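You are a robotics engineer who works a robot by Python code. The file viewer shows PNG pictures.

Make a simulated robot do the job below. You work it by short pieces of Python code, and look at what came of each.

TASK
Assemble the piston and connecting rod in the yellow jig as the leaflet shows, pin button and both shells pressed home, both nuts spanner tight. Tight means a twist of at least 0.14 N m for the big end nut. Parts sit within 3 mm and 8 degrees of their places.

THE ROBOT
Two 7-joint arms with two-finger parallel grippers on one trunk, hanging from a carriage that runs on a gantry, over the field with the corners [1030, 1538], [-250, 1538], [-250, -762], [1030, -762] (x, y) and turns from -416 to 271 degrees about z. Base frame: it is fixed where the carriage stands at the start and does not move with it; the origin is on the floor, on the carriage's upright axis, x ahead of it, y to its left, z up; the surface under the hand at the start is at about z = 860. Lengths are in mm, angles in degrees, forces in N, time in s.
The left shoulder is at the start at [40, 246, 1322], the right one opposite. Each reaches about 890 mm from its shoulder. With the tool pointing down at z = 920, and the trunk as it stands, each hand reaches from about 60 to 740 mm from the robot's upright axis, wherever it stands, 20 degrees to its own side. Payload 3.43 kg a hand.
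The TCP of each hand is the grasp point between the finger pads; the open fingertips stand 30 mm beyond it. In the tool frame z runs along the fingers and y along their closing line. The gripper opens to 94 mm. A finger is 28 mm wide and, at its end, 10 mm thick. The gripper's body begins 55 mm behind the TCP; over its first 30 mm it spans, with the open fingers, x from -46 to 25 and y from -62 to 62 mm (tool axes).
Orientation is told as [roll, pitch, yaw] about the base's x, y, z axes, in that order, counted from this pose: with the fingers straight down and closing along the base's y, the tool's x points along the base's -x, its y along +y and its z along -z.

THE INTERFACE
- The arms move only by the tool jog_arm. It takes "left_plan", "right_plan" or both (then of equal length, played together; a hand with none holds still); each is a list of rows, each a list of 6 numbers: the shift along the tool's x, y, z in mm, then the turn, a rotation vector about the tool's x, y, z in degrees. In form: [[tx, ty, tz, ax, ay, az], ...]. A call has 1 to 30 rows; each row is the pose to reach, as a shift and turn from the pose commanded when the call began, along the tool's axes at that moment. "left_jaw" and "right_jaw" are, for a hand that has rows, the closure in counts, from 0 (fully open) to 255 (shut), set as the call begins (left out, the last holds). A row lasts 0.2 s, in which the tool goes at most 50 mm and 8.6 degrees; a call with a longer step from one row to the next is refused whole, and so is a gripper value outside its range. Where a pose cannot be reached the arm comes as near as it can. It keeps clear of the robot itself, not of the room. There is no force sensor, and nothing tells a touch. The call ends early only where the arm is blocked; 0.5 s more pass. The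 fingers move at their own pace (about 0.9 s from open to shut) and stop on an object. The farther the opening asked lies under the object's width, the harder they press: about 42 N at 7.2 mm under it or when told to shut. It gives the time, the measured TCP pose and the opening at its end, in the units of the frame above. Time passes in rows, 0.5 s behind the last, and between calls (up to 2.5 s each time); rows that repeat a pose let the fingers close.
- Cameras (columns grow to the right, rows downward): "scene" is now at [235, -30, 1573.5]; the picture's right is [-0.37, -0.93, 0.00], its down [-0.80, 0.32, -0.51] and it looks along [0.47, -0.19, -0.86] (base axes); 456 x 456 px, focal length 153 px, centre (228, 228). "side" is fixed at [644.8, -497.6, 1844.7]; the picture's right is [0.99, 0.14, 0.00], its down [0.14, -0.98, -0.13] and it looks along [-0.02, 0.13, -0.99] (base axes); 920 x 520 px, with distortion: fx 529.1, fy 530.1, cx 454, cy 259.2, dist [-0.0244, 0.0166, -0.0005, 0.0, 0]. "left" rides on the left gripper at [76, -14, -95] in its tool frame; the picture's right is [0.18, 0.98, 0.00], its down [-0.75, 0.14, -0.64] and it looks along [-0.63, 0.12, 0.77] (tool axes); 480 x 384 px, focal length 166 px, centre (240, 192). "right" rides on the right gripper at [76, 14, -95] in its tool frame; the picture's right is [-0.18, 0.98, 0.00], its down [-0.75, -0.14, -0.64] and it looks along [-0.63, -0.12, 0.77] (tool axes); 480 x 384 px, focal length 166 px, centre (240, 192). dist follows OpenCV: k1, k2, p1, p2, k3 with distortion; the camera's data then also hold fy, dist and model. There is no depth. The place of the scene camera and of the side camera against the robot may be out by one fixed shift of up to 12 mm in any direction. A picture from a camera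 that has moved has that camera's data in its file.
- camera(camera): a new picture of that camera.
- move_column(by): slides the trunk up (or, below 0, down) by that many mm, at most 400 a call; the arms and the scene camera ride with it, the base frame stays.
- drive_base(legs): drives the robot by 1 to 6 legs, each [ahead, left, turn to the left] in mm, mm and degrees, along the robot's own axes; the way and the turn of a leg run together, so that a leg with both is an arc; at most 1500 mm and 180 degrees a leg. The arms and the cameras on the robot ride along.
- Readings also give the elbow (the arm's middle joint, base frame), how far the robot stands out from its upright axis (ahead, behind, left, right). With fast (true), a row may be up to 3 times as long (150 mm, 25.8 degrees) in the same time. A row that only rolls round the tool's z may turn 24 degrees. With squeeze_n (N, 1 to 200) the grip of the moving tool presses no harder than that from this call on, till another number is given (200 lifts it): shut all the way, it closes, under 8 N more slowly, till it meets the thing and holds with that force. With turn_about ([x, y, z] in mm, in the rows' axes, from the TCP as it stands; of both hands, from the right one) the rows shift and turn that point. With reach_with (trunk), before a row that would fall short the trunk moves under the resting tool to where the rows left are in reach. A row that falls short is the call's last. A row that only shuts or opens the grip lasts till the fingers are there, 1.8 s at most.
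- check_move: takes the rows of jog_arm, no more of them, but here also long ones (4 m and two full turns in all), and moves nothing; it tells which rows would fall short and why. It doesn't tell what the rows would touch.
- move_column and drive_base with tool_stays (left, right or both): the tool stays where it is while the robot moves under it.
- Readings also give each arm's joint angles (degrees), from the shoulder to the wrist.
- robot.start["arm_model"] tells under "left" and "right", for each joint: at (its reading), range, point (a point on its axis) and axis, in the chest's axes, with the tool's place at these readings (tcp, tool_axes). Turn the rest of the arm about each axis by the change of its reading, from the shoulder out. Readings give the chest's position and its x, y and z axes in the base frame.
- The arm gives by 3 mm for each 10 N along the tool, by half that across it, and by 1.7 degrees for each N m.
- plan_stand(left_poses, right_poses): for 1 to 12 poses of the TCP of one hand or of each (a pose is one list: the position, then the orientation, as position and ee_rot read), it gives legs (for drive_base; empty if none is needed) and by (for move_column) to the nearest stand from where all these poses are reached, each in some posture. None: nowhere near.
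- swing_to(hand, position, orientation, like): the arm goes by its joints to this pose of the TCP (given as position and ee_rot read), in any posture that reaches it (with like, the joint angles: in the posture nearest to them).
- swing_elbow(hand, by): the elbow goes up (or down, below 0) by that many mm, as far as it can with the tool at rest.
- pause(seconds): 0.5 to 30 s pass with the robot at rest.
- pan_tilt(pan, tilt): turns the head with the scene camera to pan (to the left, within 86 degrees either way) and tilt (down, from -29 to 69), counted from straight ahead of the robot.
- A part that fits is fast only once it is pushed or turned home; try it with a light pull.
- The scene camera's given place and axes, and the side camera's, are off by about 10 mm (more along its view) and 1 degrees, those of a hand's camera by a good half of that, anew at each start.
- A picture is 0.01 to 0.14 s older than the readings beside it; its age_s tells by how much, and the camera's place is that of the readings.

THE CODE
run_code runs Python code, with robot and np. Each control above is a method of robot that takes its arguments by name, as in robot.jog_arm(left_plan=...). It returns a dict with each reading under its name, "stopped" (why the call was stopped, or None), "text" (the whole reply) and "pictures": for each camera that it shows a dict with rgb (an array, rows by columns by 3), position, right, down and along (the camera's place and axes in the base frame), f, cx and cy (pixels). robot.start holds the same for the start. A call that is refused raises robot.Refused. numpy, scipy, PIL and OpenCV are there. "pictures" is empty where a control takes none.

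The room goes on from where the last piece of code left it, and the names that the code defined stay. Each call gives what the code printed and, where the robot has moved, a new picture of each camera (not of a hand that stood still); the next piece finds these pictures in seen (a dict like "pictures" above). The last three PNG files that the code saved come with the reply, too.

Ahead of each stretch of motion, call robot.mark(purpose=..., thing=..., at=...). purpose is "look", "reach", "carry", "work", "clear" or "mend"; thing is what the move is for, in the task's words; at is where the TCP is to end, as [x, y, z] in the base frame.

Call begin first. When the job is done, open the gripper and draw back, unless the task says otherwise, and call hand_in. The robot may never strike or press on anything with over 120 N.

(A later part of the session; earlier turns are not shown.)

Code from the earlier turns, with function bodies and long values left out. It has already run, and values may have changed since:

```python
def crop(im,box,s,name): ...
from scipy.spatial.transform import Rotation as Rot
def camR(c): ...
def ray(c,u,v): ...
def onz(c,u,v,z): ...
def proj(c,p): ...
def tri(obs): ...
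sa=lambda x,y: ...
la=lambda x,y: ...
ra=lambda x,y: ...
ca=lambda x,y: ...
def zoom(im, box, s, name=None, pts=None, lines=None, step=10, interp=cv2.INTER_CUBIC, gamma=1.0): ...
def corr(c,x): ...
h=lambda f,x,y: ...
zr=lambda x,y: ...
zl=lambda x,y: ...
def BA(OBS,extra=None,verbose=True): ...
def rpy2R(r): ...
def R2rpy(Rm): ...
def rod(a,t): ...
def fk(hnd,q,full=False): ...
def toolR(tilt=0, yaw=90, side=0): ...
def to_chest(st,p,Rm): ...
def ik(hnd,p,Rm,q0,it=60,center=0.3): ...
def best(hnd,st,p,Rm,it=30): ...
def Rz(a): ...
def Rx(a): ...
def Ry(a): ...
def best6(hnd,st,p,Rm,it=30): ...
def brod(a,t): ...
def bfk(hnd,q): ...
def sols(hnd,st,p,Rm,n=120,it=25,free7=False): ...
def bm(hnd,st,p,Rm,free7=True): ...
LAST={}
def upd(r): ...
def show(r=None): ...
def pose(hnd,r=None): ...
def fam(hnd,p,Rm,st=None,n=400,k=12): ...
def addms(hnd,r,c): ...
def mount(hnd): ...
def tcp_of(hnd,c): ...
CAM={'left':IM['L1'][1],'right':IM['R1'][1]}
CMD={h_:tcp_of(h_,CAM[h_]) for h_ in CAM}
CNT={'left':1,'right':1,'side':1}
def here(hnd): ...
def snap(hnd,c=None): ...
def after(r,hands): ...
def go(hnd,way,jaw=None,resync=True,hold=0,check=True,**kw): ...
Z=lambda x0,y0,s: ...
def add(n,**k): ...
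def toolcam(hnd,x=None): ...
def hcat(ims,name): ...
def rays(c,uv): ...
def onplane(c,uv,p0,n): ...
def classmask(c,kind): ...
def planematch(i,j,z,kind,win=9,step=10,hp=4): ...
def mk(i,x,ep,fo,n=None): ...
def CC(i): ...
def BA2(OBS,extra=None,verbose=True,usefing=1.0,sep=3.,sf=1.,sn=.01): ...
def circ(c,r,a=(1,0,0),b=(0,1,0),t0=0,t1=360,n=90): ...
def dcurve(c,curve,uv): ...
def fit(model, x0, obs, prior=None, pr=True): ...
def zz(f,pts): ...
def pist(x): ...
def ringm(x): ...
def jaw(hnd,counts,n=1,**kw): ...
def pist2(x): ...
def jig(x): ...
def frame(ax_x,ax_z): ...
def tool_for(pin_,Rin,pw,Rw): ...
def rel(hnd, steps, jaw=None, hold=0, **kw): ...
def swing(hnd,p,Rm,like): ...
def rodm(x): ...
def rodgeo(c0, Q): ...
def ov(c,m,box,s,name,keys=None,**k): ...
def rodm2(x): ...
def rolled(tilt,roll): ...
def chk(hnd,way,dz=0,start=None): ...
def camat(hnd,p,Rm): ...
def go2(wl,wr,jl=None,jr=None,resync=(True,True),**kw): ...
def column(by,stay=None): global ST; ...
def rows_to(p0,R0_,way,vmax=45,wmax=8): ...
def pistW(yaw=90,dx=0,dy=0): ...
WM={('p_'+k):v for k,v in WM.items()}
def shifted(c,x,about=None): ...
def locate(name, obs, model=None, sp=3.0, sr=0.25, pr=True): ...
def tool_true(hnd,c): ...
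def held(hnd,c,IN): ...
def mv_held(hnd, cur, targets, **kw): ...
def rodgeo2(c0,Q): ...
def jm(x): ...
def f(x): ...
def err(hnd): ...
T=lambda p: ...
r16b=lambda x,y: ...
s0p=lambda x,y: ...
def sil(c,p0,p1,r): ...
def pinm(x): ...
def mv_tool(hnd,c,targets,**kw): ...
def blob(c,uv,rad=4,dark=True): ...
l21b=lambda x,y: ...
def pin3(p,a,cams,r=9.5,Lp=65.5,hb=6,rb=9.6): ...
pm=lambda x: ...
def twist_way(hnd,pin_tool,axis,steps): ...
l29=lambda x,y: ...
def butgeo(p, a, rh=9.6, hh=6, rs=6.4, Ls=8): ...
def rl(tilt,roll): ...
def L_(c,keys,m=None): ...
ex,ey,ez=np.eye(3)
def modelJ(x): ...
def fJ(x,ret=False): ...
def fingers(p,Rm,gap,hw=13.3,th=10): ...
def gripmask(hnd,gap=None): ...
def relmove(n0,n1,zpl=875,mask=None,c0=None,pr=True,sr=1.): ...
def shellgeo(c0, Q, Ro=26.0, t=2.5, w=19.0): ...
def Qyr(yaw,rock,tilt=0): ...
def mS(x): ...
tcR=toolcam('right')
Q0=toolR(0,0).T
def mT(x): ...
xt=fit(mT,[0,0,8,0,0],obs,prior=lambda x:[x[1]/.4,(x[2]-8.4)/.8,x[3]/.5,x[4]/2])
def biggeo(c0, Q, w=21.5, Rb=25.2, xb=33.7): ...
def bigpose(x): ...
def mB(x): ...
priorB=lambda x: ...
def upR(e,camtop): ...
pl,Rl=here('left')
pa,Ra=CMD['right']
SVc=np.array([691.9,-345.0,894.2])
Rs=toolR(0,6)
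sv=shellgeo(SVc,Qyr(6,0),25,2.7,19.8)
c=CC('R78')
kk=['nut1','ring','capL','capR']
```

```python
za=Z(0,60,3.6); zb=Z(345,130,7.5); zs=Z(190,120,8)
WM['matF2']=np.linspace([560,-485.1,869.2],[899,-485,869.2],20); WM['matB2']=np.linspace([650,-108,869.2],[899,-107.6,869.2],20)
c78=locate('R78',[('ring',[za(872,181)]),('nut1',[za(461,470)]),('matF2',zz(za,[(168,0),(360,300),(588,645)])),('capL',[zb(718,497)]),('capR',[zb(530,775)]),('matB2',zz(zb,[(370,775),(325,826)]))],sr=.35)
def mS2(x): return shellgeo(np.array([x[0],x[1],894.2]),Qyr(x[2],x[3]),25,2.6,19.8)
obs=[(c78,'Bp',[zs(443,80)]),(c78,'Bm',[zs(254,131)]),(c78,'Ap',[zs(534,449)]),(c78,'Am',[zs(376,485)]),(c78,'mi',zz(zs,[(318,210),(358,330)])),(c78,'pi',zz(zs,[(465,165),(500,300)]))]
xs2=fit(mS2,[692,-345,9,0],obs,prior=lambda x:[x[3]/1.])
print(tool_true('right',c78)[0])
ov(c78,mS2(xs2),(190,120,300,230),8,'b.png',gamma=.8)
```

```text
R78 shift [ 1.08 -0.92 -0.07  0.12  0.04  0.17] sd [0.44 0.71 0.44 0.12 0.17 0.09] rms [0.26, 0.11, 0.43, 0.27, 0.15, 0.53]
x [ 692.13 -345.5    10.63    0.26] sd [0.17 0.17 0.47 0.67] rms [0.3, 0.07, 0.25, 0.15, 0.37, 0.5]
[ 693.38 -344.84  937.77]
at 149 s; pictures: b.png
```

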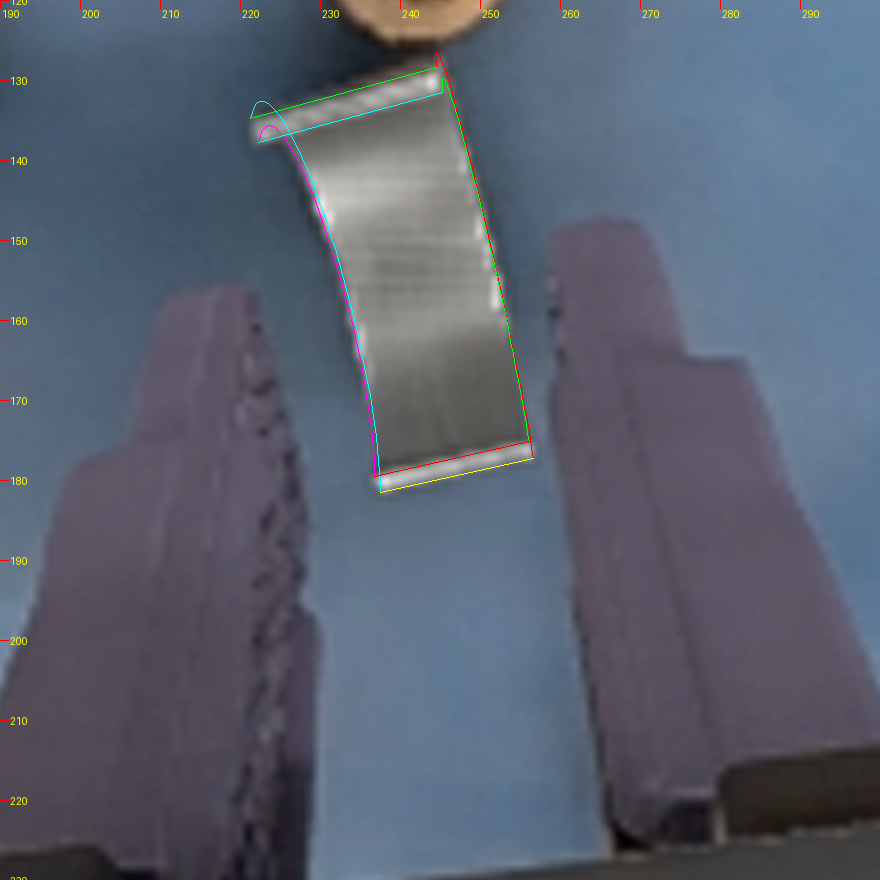

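```python
Rs=toolR(0,10.6); pS=np.array([xs2[0],xs2[1],0])-0.5*Rs[:,1]
CMD['right']=(CMD['right'][0]+[0,0,2.5],CMD['right'][1])
r=mv_tool('right',c78,[(pS+[0,0,912],Rs,26),(pS+[0,0,902.3],Rs,10)])
r=jaw('right',255)
zoom(CAM['right'],(190,110,300,220),8,'a.png',gamma=.8,lines=[proj(tcR,v) for k,v in mT(xt).items() if len(v)==2])
```

```text
R79 t 149.9 stop None tcp [ 690.45 -346.4   901.19] rpy [-0.04  0.02 10.62] err [-0.29 -0.25  0.16] [ 0.03 -0.02 -0.15] gap 28.8 q [-1.5, 6.6, -22.0, 104.8, 26.8, -102.3, 74.9]
R80 t 150.6 stop None tcp [ 690.61 -346.24  901.17] rpy [ 0.04  0.03 10.65] err [-0.13 -0.08  0.14] [ 0.11  0.01 -0.13] gap 19.6 q [-1.5, 6.5, -22.0, 104.8, 26.8, -102.3, 74.8]
at 151 s; pictures: scene, right, side, a.png
```

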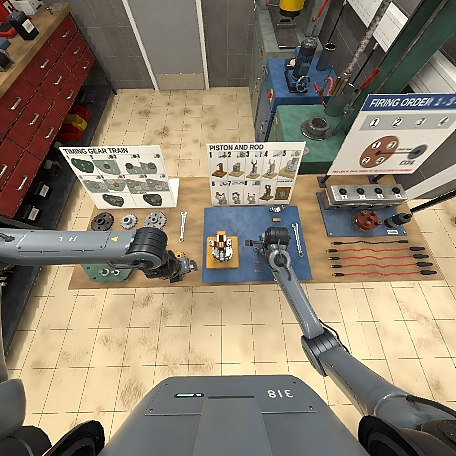

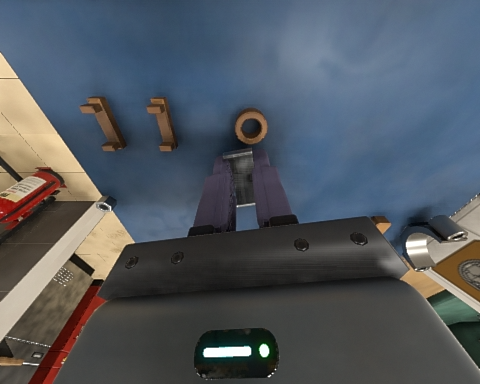

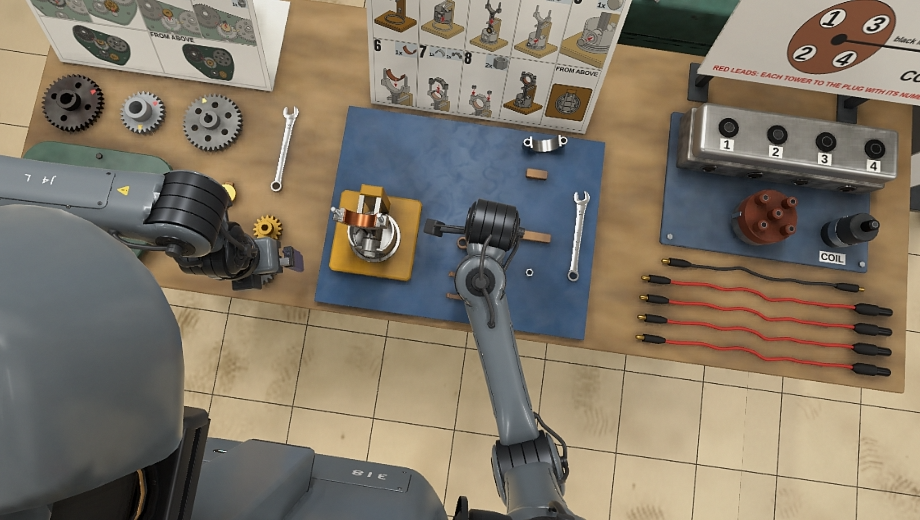

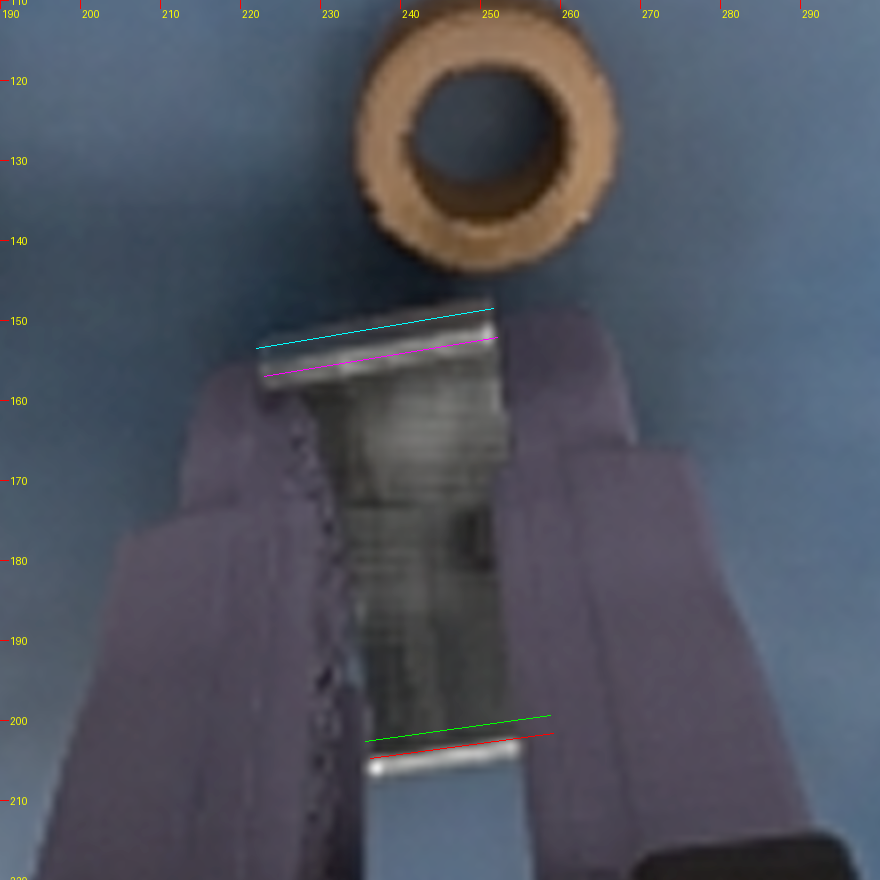

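```python
zs=Z(190,110,8)
obs=[(tcR,'Bp',[zs(495,333)]),(tcR,'Bm',[zs(262,377)]),(tcR,'Bi',zz(zs,[(330,380),(460,355)])),(tcR,'Bo',zz(zs,[(330,353),(460,329)])),(tcR,'Ai',zz(zs,[(390,756),(500,741)])),(tcR,'Ao',zz(zs,[(390,775),(500,760)])),(tcR,'Am',[zs(368,769)])]
xt2=fit(mT,[0,0,7,0,0],obs,prior=lambda x:[(x[1]-.5)/.4,(x[2]-7)/.8,x[3]/.5,x[4]/1])
SV_IN=(xt2[:3].copy(),Q0@Qyr(xt2[3],xt2[4]))
pa,Ra=CMD['right']; Rc=toolR(0,11.7)
robot.mark(purpose='carry',thing='silver shell',at=[780,-136,912])
r=go('right',[(pa+[0,0,30],Ra,30),(np.array([712,-300,960]),Rc,45),(np.array([772,-160,958]),Rc,48),(np.array([780,-136.5,945]),Rc,20)],resync=False)
zoom(CAM['right'],(180,90,320,230),7,'a.png',gamma=.8)
```

```text
x [-0.23  0.58  7.81 -0.01  0.56] sd [0.59 0.18 0.86 0.31 0.68] rms [0.33, 0.19, 0.24, 0.34, 0.09, 0.02, 0.1]
R81 t 152.9 stop None tcp [ 777.44 -136.55  948.14] rpy [ 0.06 -0.41 11.55] err [-2.56 -0.05  3.14] [ 0.14 -0.39 -0.15] gap 19.3 q [32.8, 0.7, -4.3, 64.4, 19.8, -97.4, 61.6]
at 153 s; pictures: scene, right, side, a.png
```

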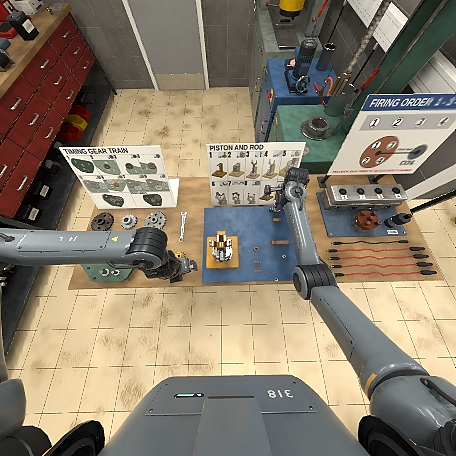

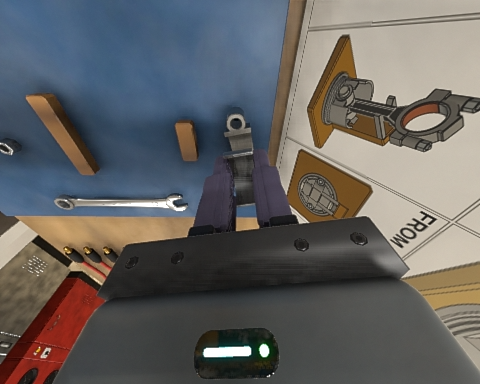

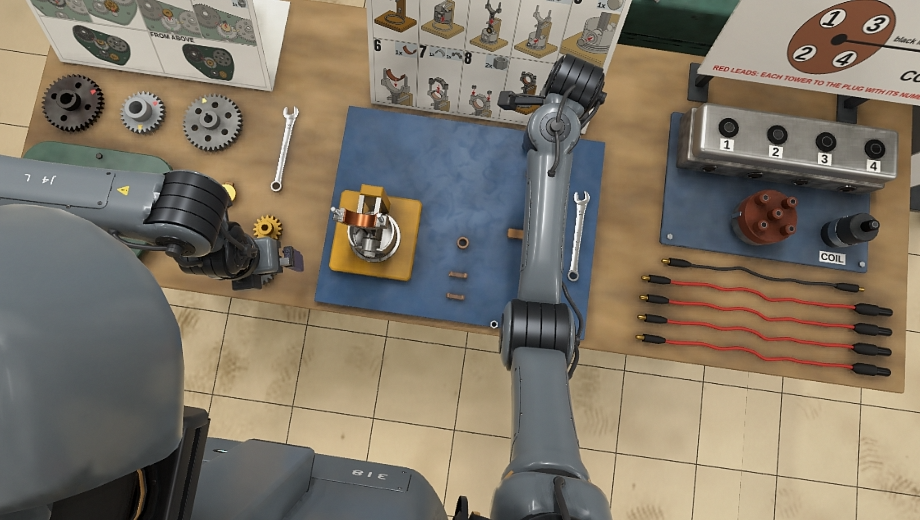

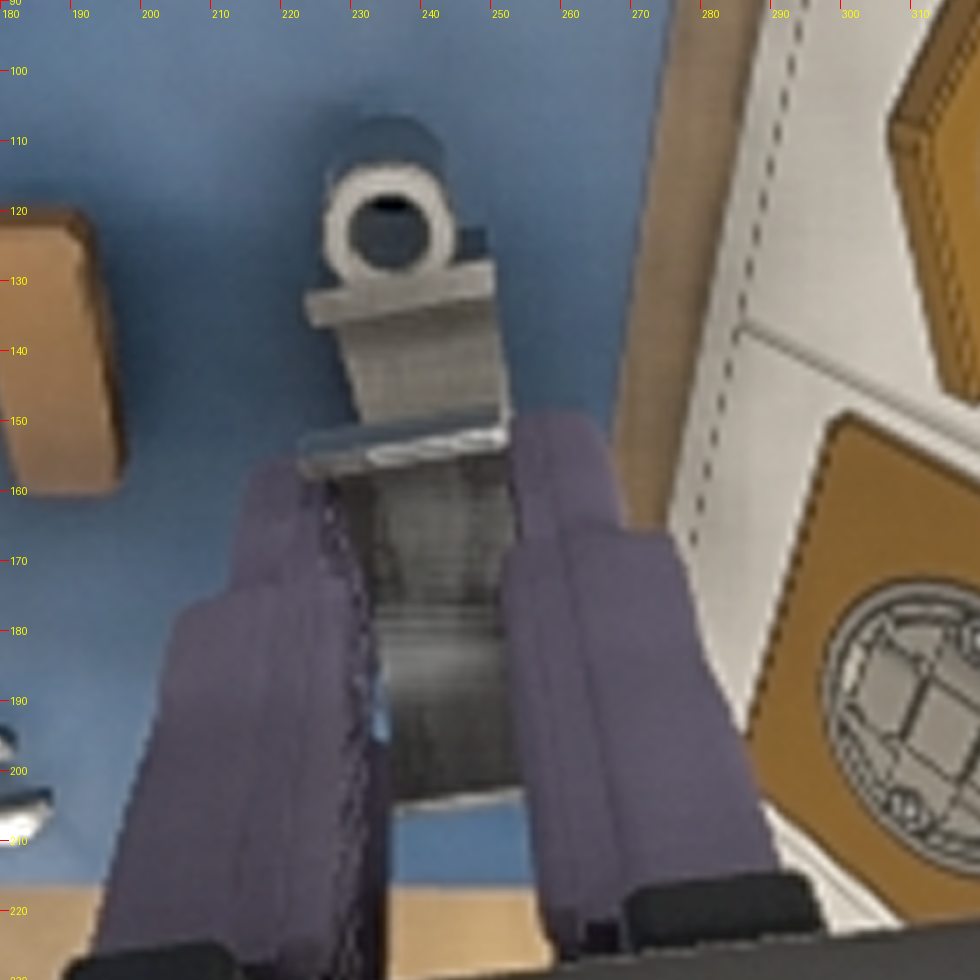

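```python
c=CC('R81'); kk=['nut2','spring','capL']
zoom(c,(0,130,200,230),5,'a.png',gamma=.8,pts=[proj(c,np.atleast_2d(WM[k]))[0] for k in kk],lines=[proj(c,np.linspace([899.5,-480,869.2],[899.4,-108,869.2],20))])
zoom(c,(300,30,480,170),5.5,'b.png',gamma=.9)
zoom(c,(215,100,285,165),14,'c.png',gamma=.9,lines=L_(c,['matB2']))
```

```text
at 153 s; pictures: a.png, b.png, c.png
```

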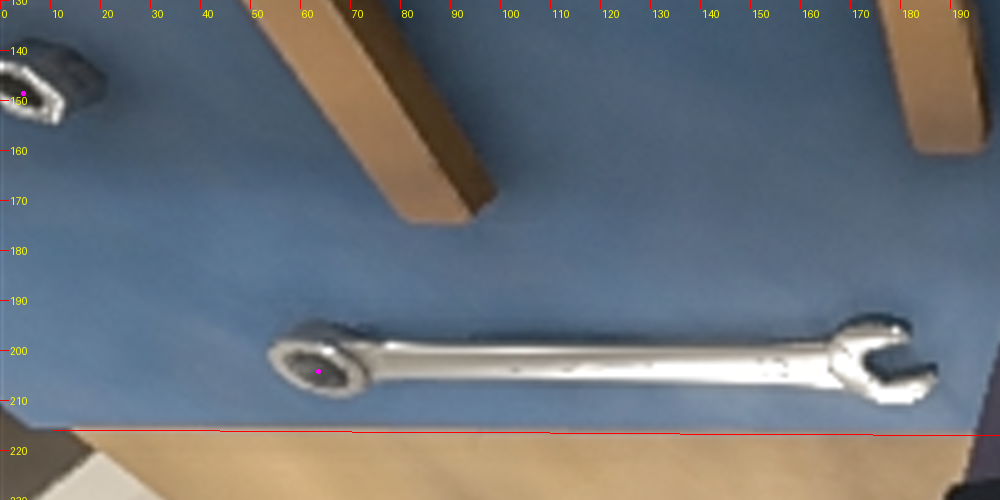

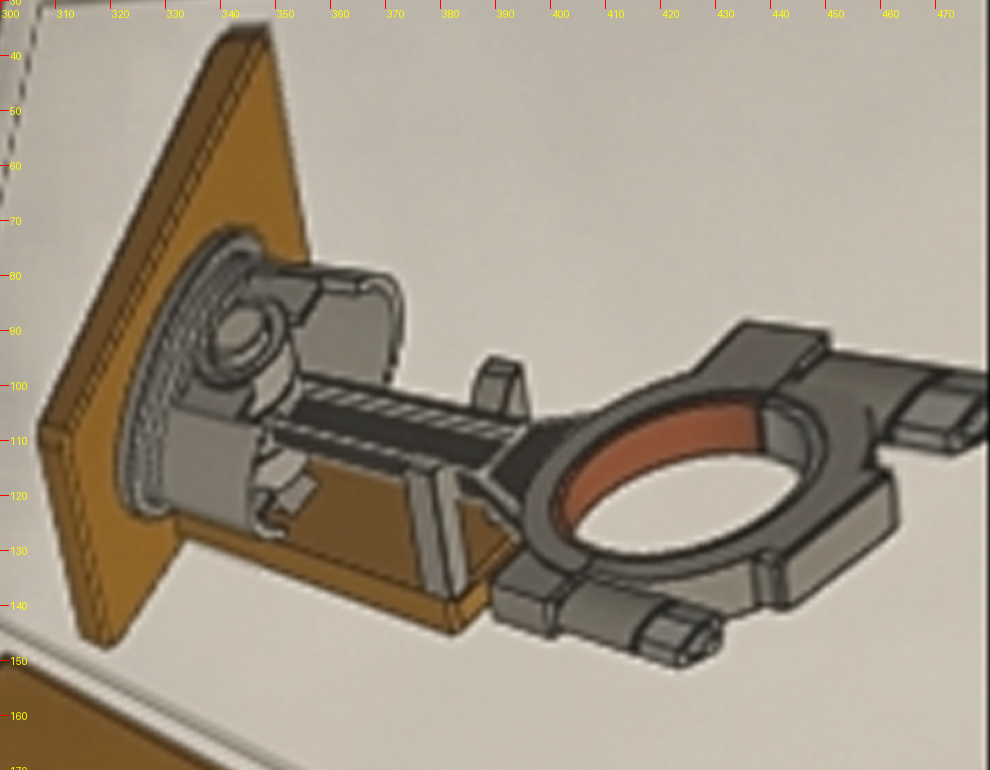

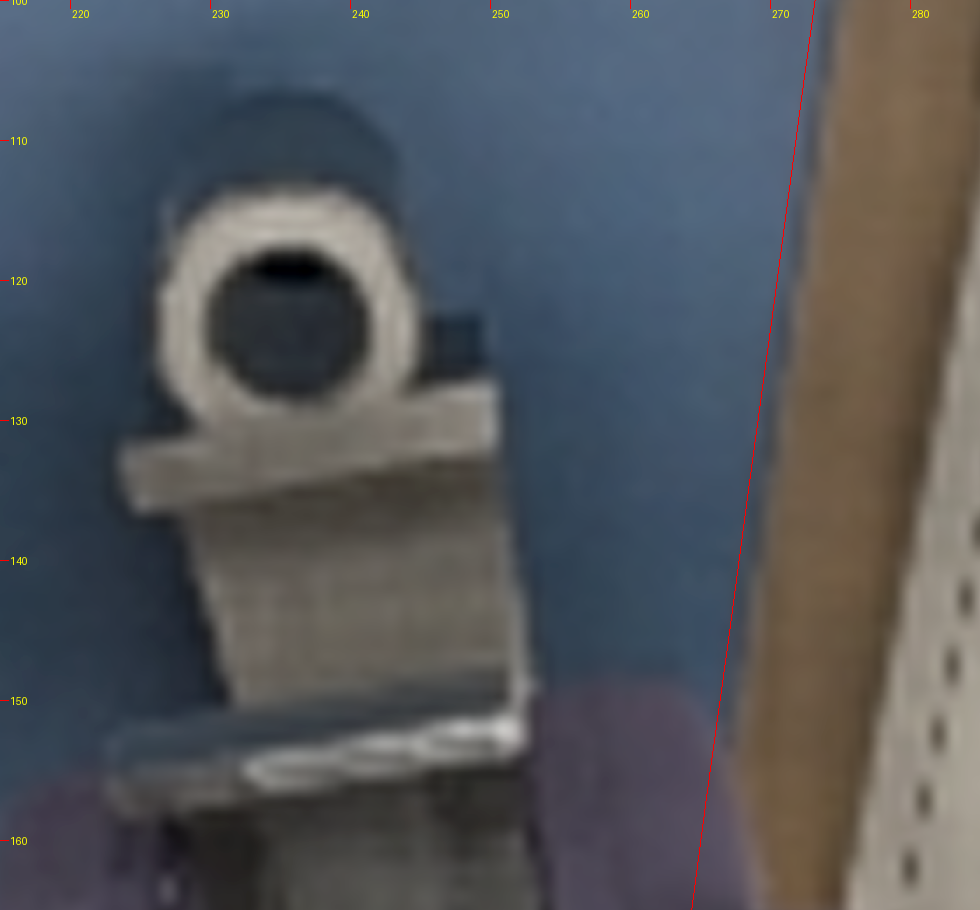

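```python
za=Z(0,130,5); zc=Z(215,100,14); zb=Z(345,130,7.5)
WM['matR2']=np.linspace([899.5,-480,869.2],[899.4,-108,869.2],20)
c81=locate('R81',[('nut2',[za(20,92)]),('spring',[za(318,368)]),('matR2',zz(za,[(100,428),(500,428),(950,433)])),('matB2',zz(zc,[(835,0),(785,400),(740,760)])),('capL',[zc(290,328)])],sr=.35)
def capgeo(c0,Q,xb=33.7,Rb=25.2,Rr=29.3,w=22,rb=7.8,rh=4.8,hb=24):
    # Q columns: x across, y along the bore, z toward the open side; c0 the bore's centre on the split face
    T=lambda p:np.array(p,float)@Q.T+c0; m={}; th=np.linspace(0,np.pi,40)
    for s_,n in((1,'B'),(-1,'F')):
        m['bore'+n]=T(np.c_[Rb*np.cos(th),np.full(40,s_*w/2),-Rb*np.sin(th)])
        m['out'+n]=T(np.c_[Rr*np.cos(th),np.full(40,s_*w/2),-Rr*np.sin(th)])
    for sx,k in((1,'R'),(-1,'L')):
        m['h'+k]=T([[sx*xb,0,0]]); m['hole'+k]=T(circ(np.array([sx*xb,0,0.]),rh,ex,ey)); m['boss'+k]=T(circ(np.array([sx*xb,0,0.]),rb,ex,ey))
        m['g'+k]=T([[sx*xb,0,-hb]]); m['hole2'+k]=T(circ(np.array([sx*xb,0,-hb]),rh,ex,ey)); m['boss2'+k]=T(circ(np.array([sx*xb,0,-hb]),rb,ex,ey))
        m['edge'+k]=T([[sx*Rb,-w/2,0],[sx*Rb,w/2,0]]); m['oedge'+k]=T([[sx*Rr,-w/2,0],[sx*Rr,w/2,0]])
        for s_,n in((1,'B'),(-1,'F')): m['i'+k+n]=T([[sx*Rb,s_*w/2,0]]); m['o'+k+n]=T([[sx*Rr,s_*w/2,0]])
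    return m
def mC(x): return capgeo(np.array(x[:3]),Qyr(x[3],0),*x[4:])
obs=[(c81,'holeL',zz(zc,[(206,328),(372,325),(290,246),(292,406)])),(c81,'bossL',zz(zc,[(157,320),(420,320),(290,186),(200,222),(385,230)])),(c81,'boss2L',zz(zc,[(290,90),(370,118)])),
 (c81,'oLF',[zc(117,453)]),(c81,'iLF',[zc(132,516)]),(c81,'oLB',[zc(497,379)]),(c81,'iLB',[zc(500,447)]),(c81,'boreF',zz(zc,[(186,540),(232,700)])),(c81,'boreB',zz(zc,[(513,560),(532,680)])),
 (c78,'hL',[zb(718,497)]),(c78,'hR',[zb(530,775)]),(c78,'boss2L',zz(zb,[(530,420),(560,380),(620,366)])),(c78,'iRB',[zb(628,742)]),(c78,'iLB',[zb(797,512)]),(c78,'boreF',zz(zb,[(408,600),(440,530),(490,513),(430,690)]))]
x0c=[780,-136.2,904.2,11.7,33.7,25.2,29.3,22,7.8,4.8,24]
xc=fit(mC,x0c,obs,prior=lambda x:[(x[2]-904.2)/.7,(x[4]-33.6)/.3,(x[5]-25.2)/.4,(x[7]-22)/.4])
ps,Qs=held('right',c81,SV_IN); print('shell',ps,Rot.from_matrix(Qs).as_rotvec(degrees=True))
ov(c81,mC(xc),(215,100,285,165),14,'c.png',gamma=.9); ov(c78,mC(xc),(385,165,465,245),11,'b.png',gamma=.9)
```

```text
R81 shift [ 1.32 -0.66 -1.72 -0.14 -0.26 -0.16] sd [0.6  0.62 0.9  0.17 0.24 0.13] rms [0.4, 0.25, 0.28, 0.38, 0.08]
x [ 780.05 -136.57  904.72   11.44   33.44   24.69   28.45   21.95    7.33    4.48   21.38] sd [0.25 0.18 0.31 0.31 0.27 0.3  0.36 0.21 0.15 0.16 0.5 ] rms [0.2, 0.12, 0.28, 0.12, 0.15, 0.15, 0.2, 0.1, 0.23, 0.31, 0.45, 0.42, 0.44, 1.95, 0.28]
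shell [ 779.38 -137.04  938.93] [-0.12 -0.09 11.38]
at 153 s; pictures: c.png, b.png
```

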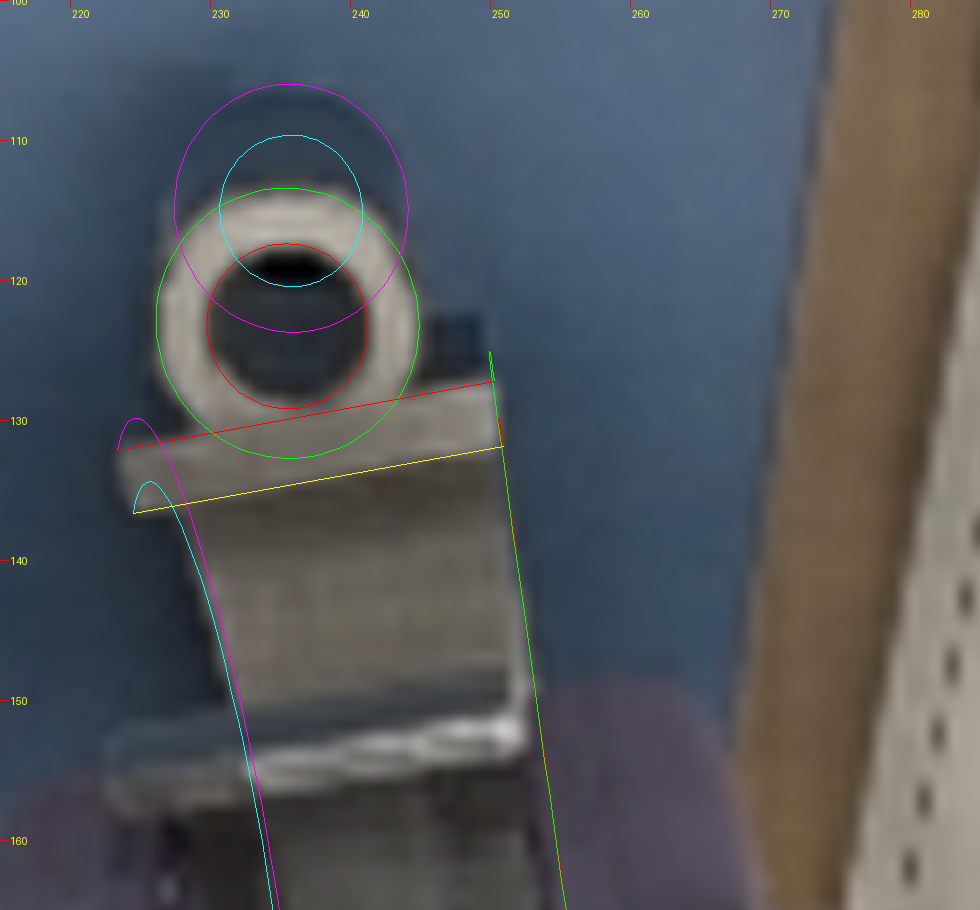

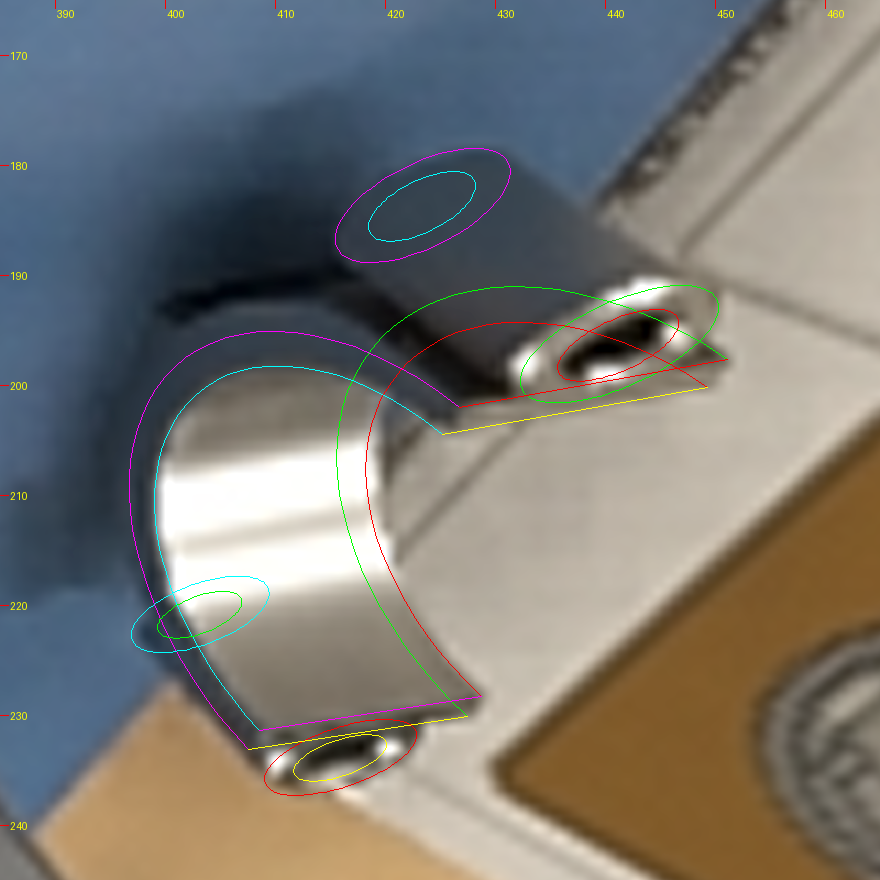

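```python
cc=np.array(xc[:3]); Qc=Qyr(xc[3],0); CAPX=xc.copy()
r=mv_held('right',(ps,Qs),[(cc+[0,0,16],Qc,18),(cc+[0,0,5.5],Qc,6)],tool=tool_true('right',c81))
c=CC('R82')
ov(c,mC(xc),(200,110,300,230),8,'a.png',gamma=.8,keys=['holeL','bossL','edgeL','holeR','bossR','edgeR'])
```

```text
R82 t 154.1 stop None tcp [ 780.08 -136.29  917.37] rpy [ 0.04 -0.43 11.6 ] err [-0.6  -0.24  1.08] [ 0.02 -0.52 -0.16] gap 19.3 q [32.9, -0.2, -2.6, 59.5, 19.2, -92.4, 61.1]
at 154 s; pictures: scene, right, side, a.png
```

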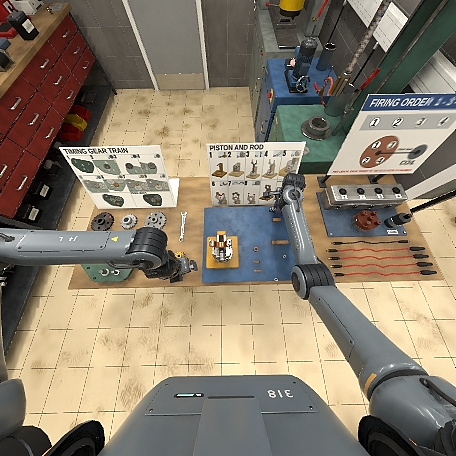

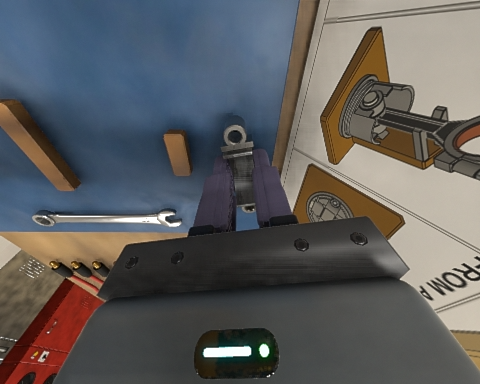

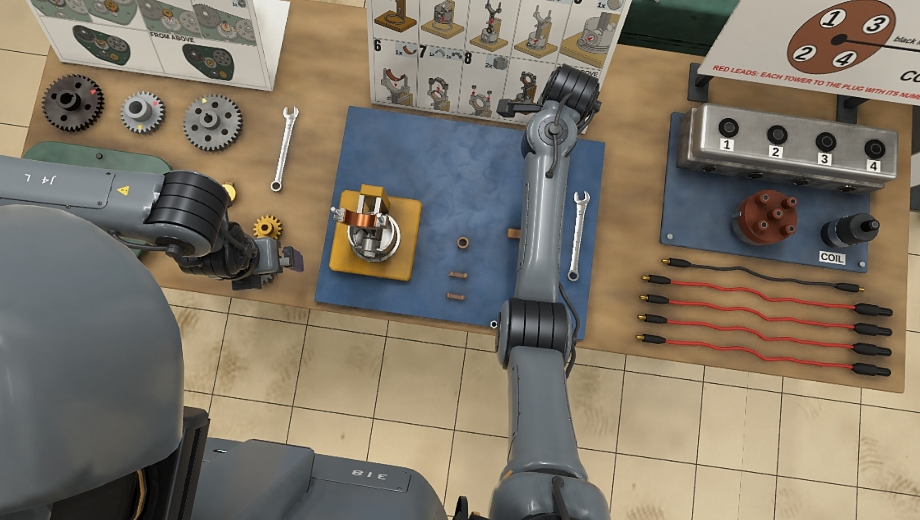

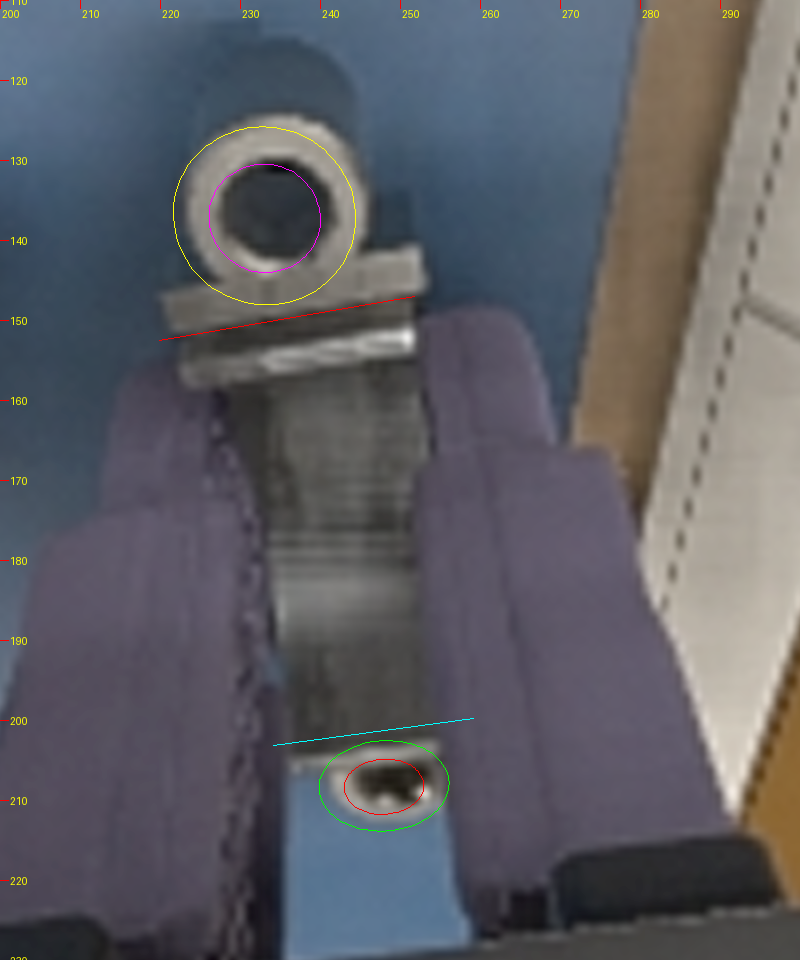

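```python
WM.update({'cap_'+k:v for k,v in mC(xc).items()})
za=Z(200,110,8)
c82=locate('R82',[('cap_hL',[za(277,208)]),('cap_bossL',zz(za,[(186,200),(367,205),(277,115)])),('cap_oLF',[za(160,292)]),('cap_iLF',[za(171,333)]),('cap_oLB',[za(420,244)]),('cap_iLB',[za(427,288)]),('cap_hR',[za(392,784)]),('cap_bossR',zz(za,[(330,785),(390,823)])),('cap_boss2L',[za(278,37)]),('matB2',zz(za,[(640,0),(610,200),(572,430)]))],sr=.3)
ps,Qs=held('right',c82,SV_IN); print('shell in cap frame',Qc.T@(ps-cc),Rot.from_matrix(Qc.T@Qs).as_rotvec(degrees=True))
```

```text
R82 shift [ 0.81 -1.    0.49  0.07  0.09 -0.11] sd [0.49 0.48 0.66 0.23 0.26 0.18] rms [0.2, 0.15, 0.1, 0.14, 0.08, 0.12, 0.29, 0.22, 0.2, 0.17]
shell in cap frame [ 0.82 -0.28  5.21] [0.13 0.2  0.04]
at 154 s; pictures: none, as the robot has not moved
```

```python
d=Qc@np.array([-0.8,0.3,-2.6])
r=rel('right',[(d,3)])
r=rel('right',[((0,0,0),3)]*3+[((0,0,10),10)],jaw=186)
c=CC('R84')
zoom(c,(205,105,285,215),9,'a.png',gamma=.8)
```

```text
R83 t 154.7 stop None tcp [ 780.1  -134.91  915.28] rpy [ 0.22 -0.47 11.51] err [0.26 1.01 1.59] [ 0.2  -0.52 -0.24] gap 19.3 q [33.0, -0.3, -2.5, 59.1, 19.2, -92.0, 61.1]
R84 t 156.5 stop None tcp [ 780.17 -138.08  923.98] rpy [ 0.22 -0.08 11.47] err [ 0.33 -2.16  0.29] [ 0.12 -0.14 -0.29] gap 25.3 q [32.7, -0.1, -2.5, 61.0, 19.4, -93.7, 60.8]
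at 157 s; pictures: scene, right, side, a.png
```

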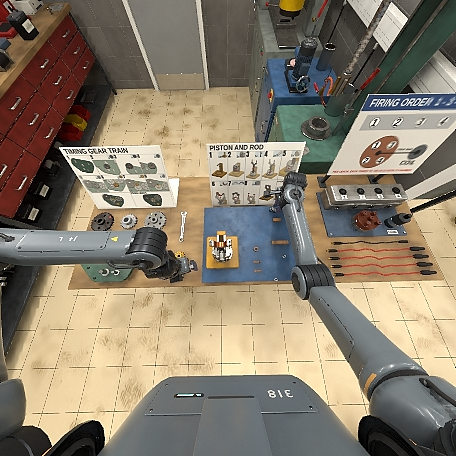

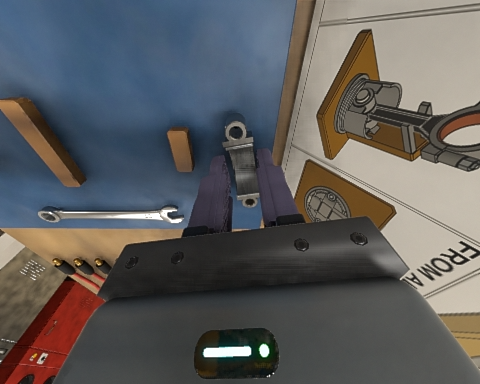

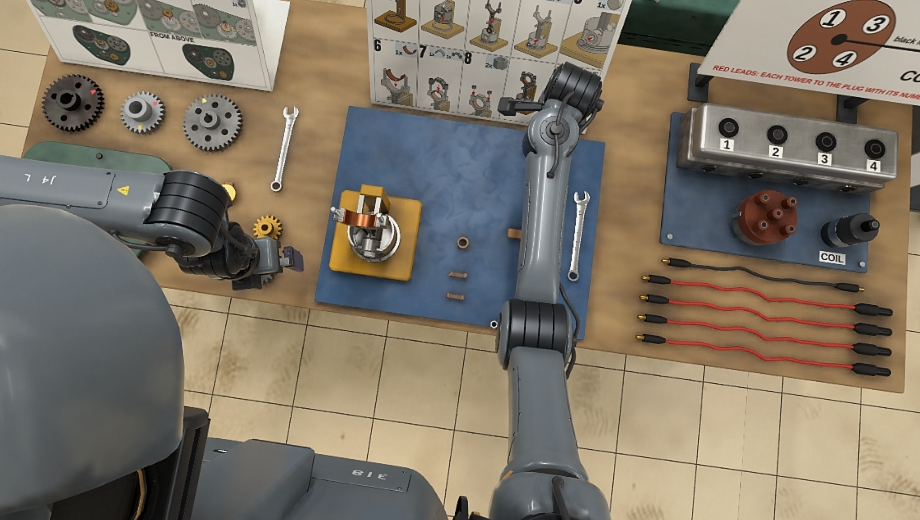

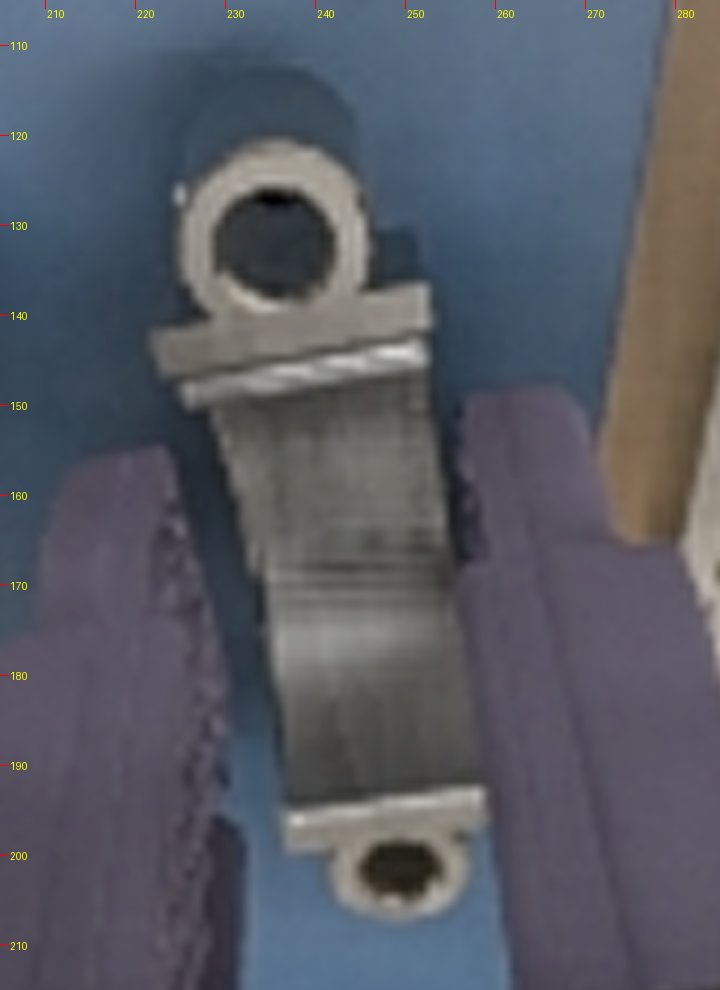

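```python
za=Z(205,105,9)
c84=locate('R84',[('cap_hL',[za(275,243)]),('cap_bossL',zz(za,[(178,245),(372,240),(275,138)])),('cap_oLF',[za(148,333)]),('cap_iLF',[za(158,377)]),('cap_oLB',[za(430,283)]),('cap_iLB',[za(434,328)]),('cap_hR',[za(401,868)]),('cap_bossR',zz(za,[(330,875),(400,921),(470,865)])),('cap_oRF',[za(284,855)]),('cap_oRB',[za(490,828)]),('cap_boss2L',[za(275,67)])],sr=.3)
def mS3(x): return shellgeo(cc+Qc@np.array([0,x[0],x[1]]),Qc@Qyr(0,x[2]),24.6,2.3,19.8)
obs=[(c84,'Bp',[za(429,350)]),(c84,'Bm',[za(181,398)]),(c84,'Bi',zz(za,[(240,401),(390,371)])),(c84,'Ai',zz(za,[(310,810),(460,789)])),(c84,'Ap',[za(485,793)]),(c84,'Am',[za(285,822)])]
x3=fit(mS3,[0,1,0],obs)
pt,Rt=tool_true('right',c84); print(Qc.T@(pt-cc),R2rpy(Rt))
```

```text
R84 shift [ 0.44  0.11  1.3   0.03 -0.03  0.05] sd [0.48 0.61 0.81 0.29 0.27 0.17] rms [0.1, 0.34, 0.15, 0.26, 0.23, 0.05, 0.5, 0.2, 0.18, 0.78, 0.59]
x [0.24 1.13 0.84] sd [0.19 0.23 0.55] rms [0.31, 0.19, 0.22, 0.04, 0.14, 0.37]
[ 0.34 -1.37 20.59] [ 0.25 -0.11 11.52]
at 157 s; pictures: none, as the robot has not moved
```

```python
robot.mark(purpose='work',thing='silver shell',at=[780,-136,916])
d=Qc@np.array([-0.3,0.8,0])
r=rel('right',[(d,3)]*3+[(d+[0,0,-6],6),(d+[0,0,-20.5],2.9)],jaw=255,hold=2)
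zoom(CAM['right'],(205,105,285,175),10,'a.png',gamma=.8)
r=rel('right',[((0,0,16),8)])
r=rel('right',[((0,0,0),3)]*3+[((0,0,-4),4)],jaw=186)
zoom(CAM['right'],(205,110,285,220),9,'b.png',gamma=.8)
```

```text
R85 t 159.5 stop None tcp [ 779.54 -133.4   917.84] rpy [ 0.04 -0.08 11.46] err [ 0.15  1.79 14.65] [-0.06 -0.17 -0.3 ] gap 0.1 q [33.3, -0.5, -2.2, 58.8, 19.3, -92.3, 60.8]
R86 t 160.4 stop None tcp [ 779.6 -134.2  921.5] rpy [ 0.03 -0.12 11.61] err [0.21 0.99 2.31] [-0.06 -0.21 -0.15] gap 0.1 q [33.0, -0.3, -2.4, 59.9, 19.5, -93.0, 60.7]
R87 t 162.3 stop None tcp [ 779.55 -135.2   918.65] rpy [ 0.11 -0.03 11.55] err [ 0.16 -0.01  3.46] [-0.   -0.11 -0.21] gap 25.1 q [33.1, -0.4, -2.0, 59.2, 19.4, -92.3, 60.5]
at 162 s; pictures: scene, right, side, a.png, b.png
```

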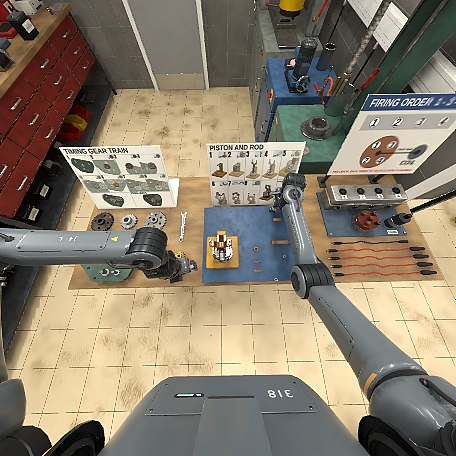

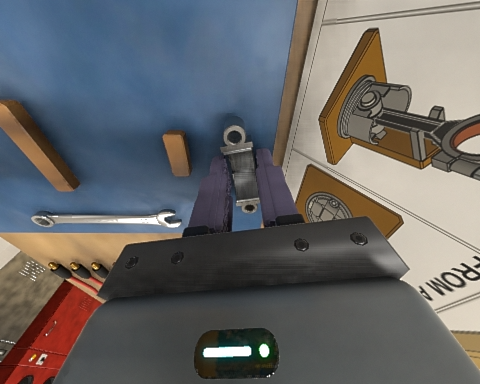

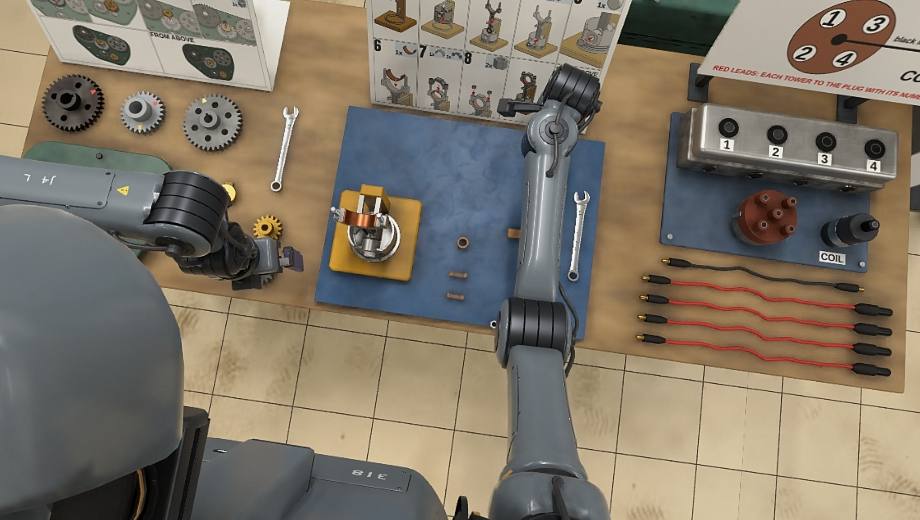

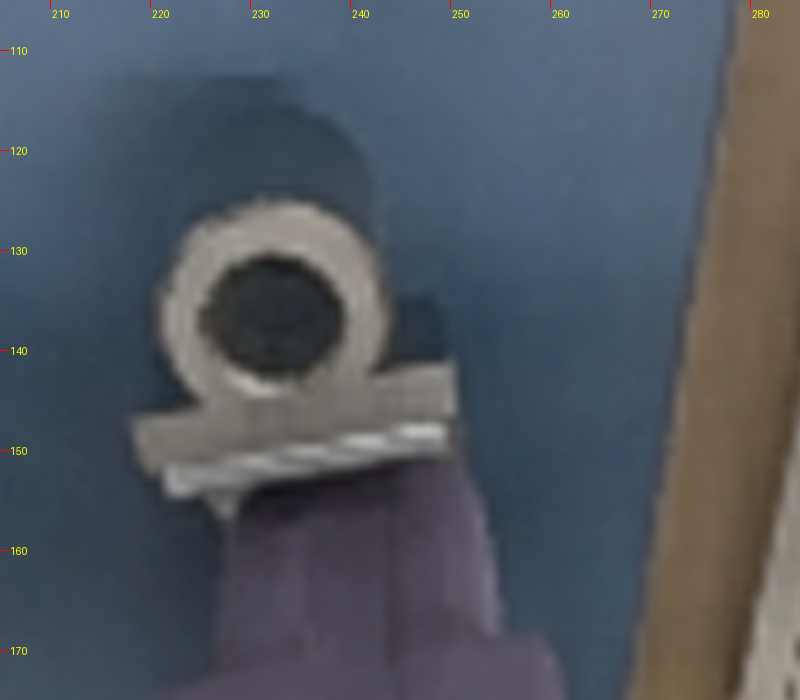

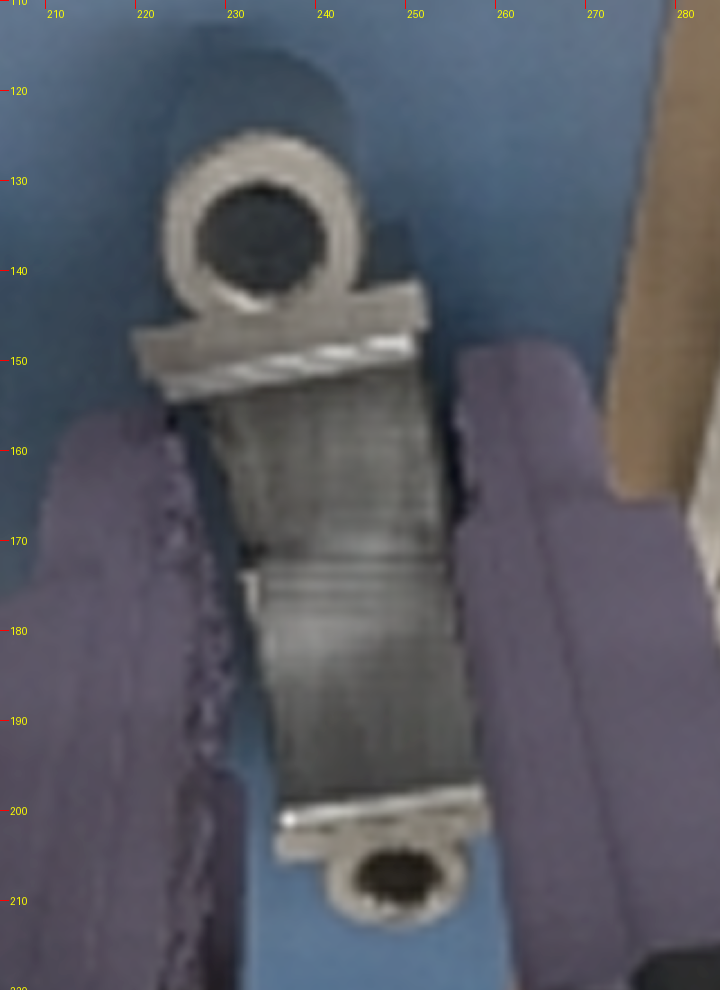

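```python
r=jaw('right',255)
n0='R%d'%CNT['right']
if r['right_finger_gap']<20.5:
    r=rel('right',[((0,0,3.5),2)],hold=1)
n1='R%d'%CNT['right']
hcat([zoom(CC(n0),(150,100,300,220),5,None,gamma=0.8),zoom(CC(n1),(150,100,300,220),5,None,gamma=0.8)],'a.png')
if n1!=n0:
    m_=np.full((384,480),255,np.uint8); m_[205:]=0; m_[100:,195:480]=0; m_[:,290:]=0
    relmove(n0,n1,mask=m_)
```

```text
R88 t 162.8 stop None tcp [ 779.66 -135.28  918.63] rpy [ 0.1  -0.03 11.57] err [ 0.27 -0.1   3.44] [-0.01 -0.11 -0.19] gap 19.0 q [33.1, -0.4, -2.0, 59.2, 19.4, -92.3, 60.5]
R89 t 163.5 stop None tcp [ 779.16 -135.65  920.34] rpy [ 0.1   0.03 11.45] err [-0.22 -0.47  1.65] [-0.02 -0.05 -0.31] gap 18.7 q [33.0, -0.4, -2.1, 59.7, 19.5, -92.7, 60.5]
cam moved [-2.4  -1.    2.85  0.2  -0.37  0.2 ] tcp moved [-1.82 -0.41  3.35] n 43 med 0.84
at 164 s; pictures: scene, right, side, a.png
```

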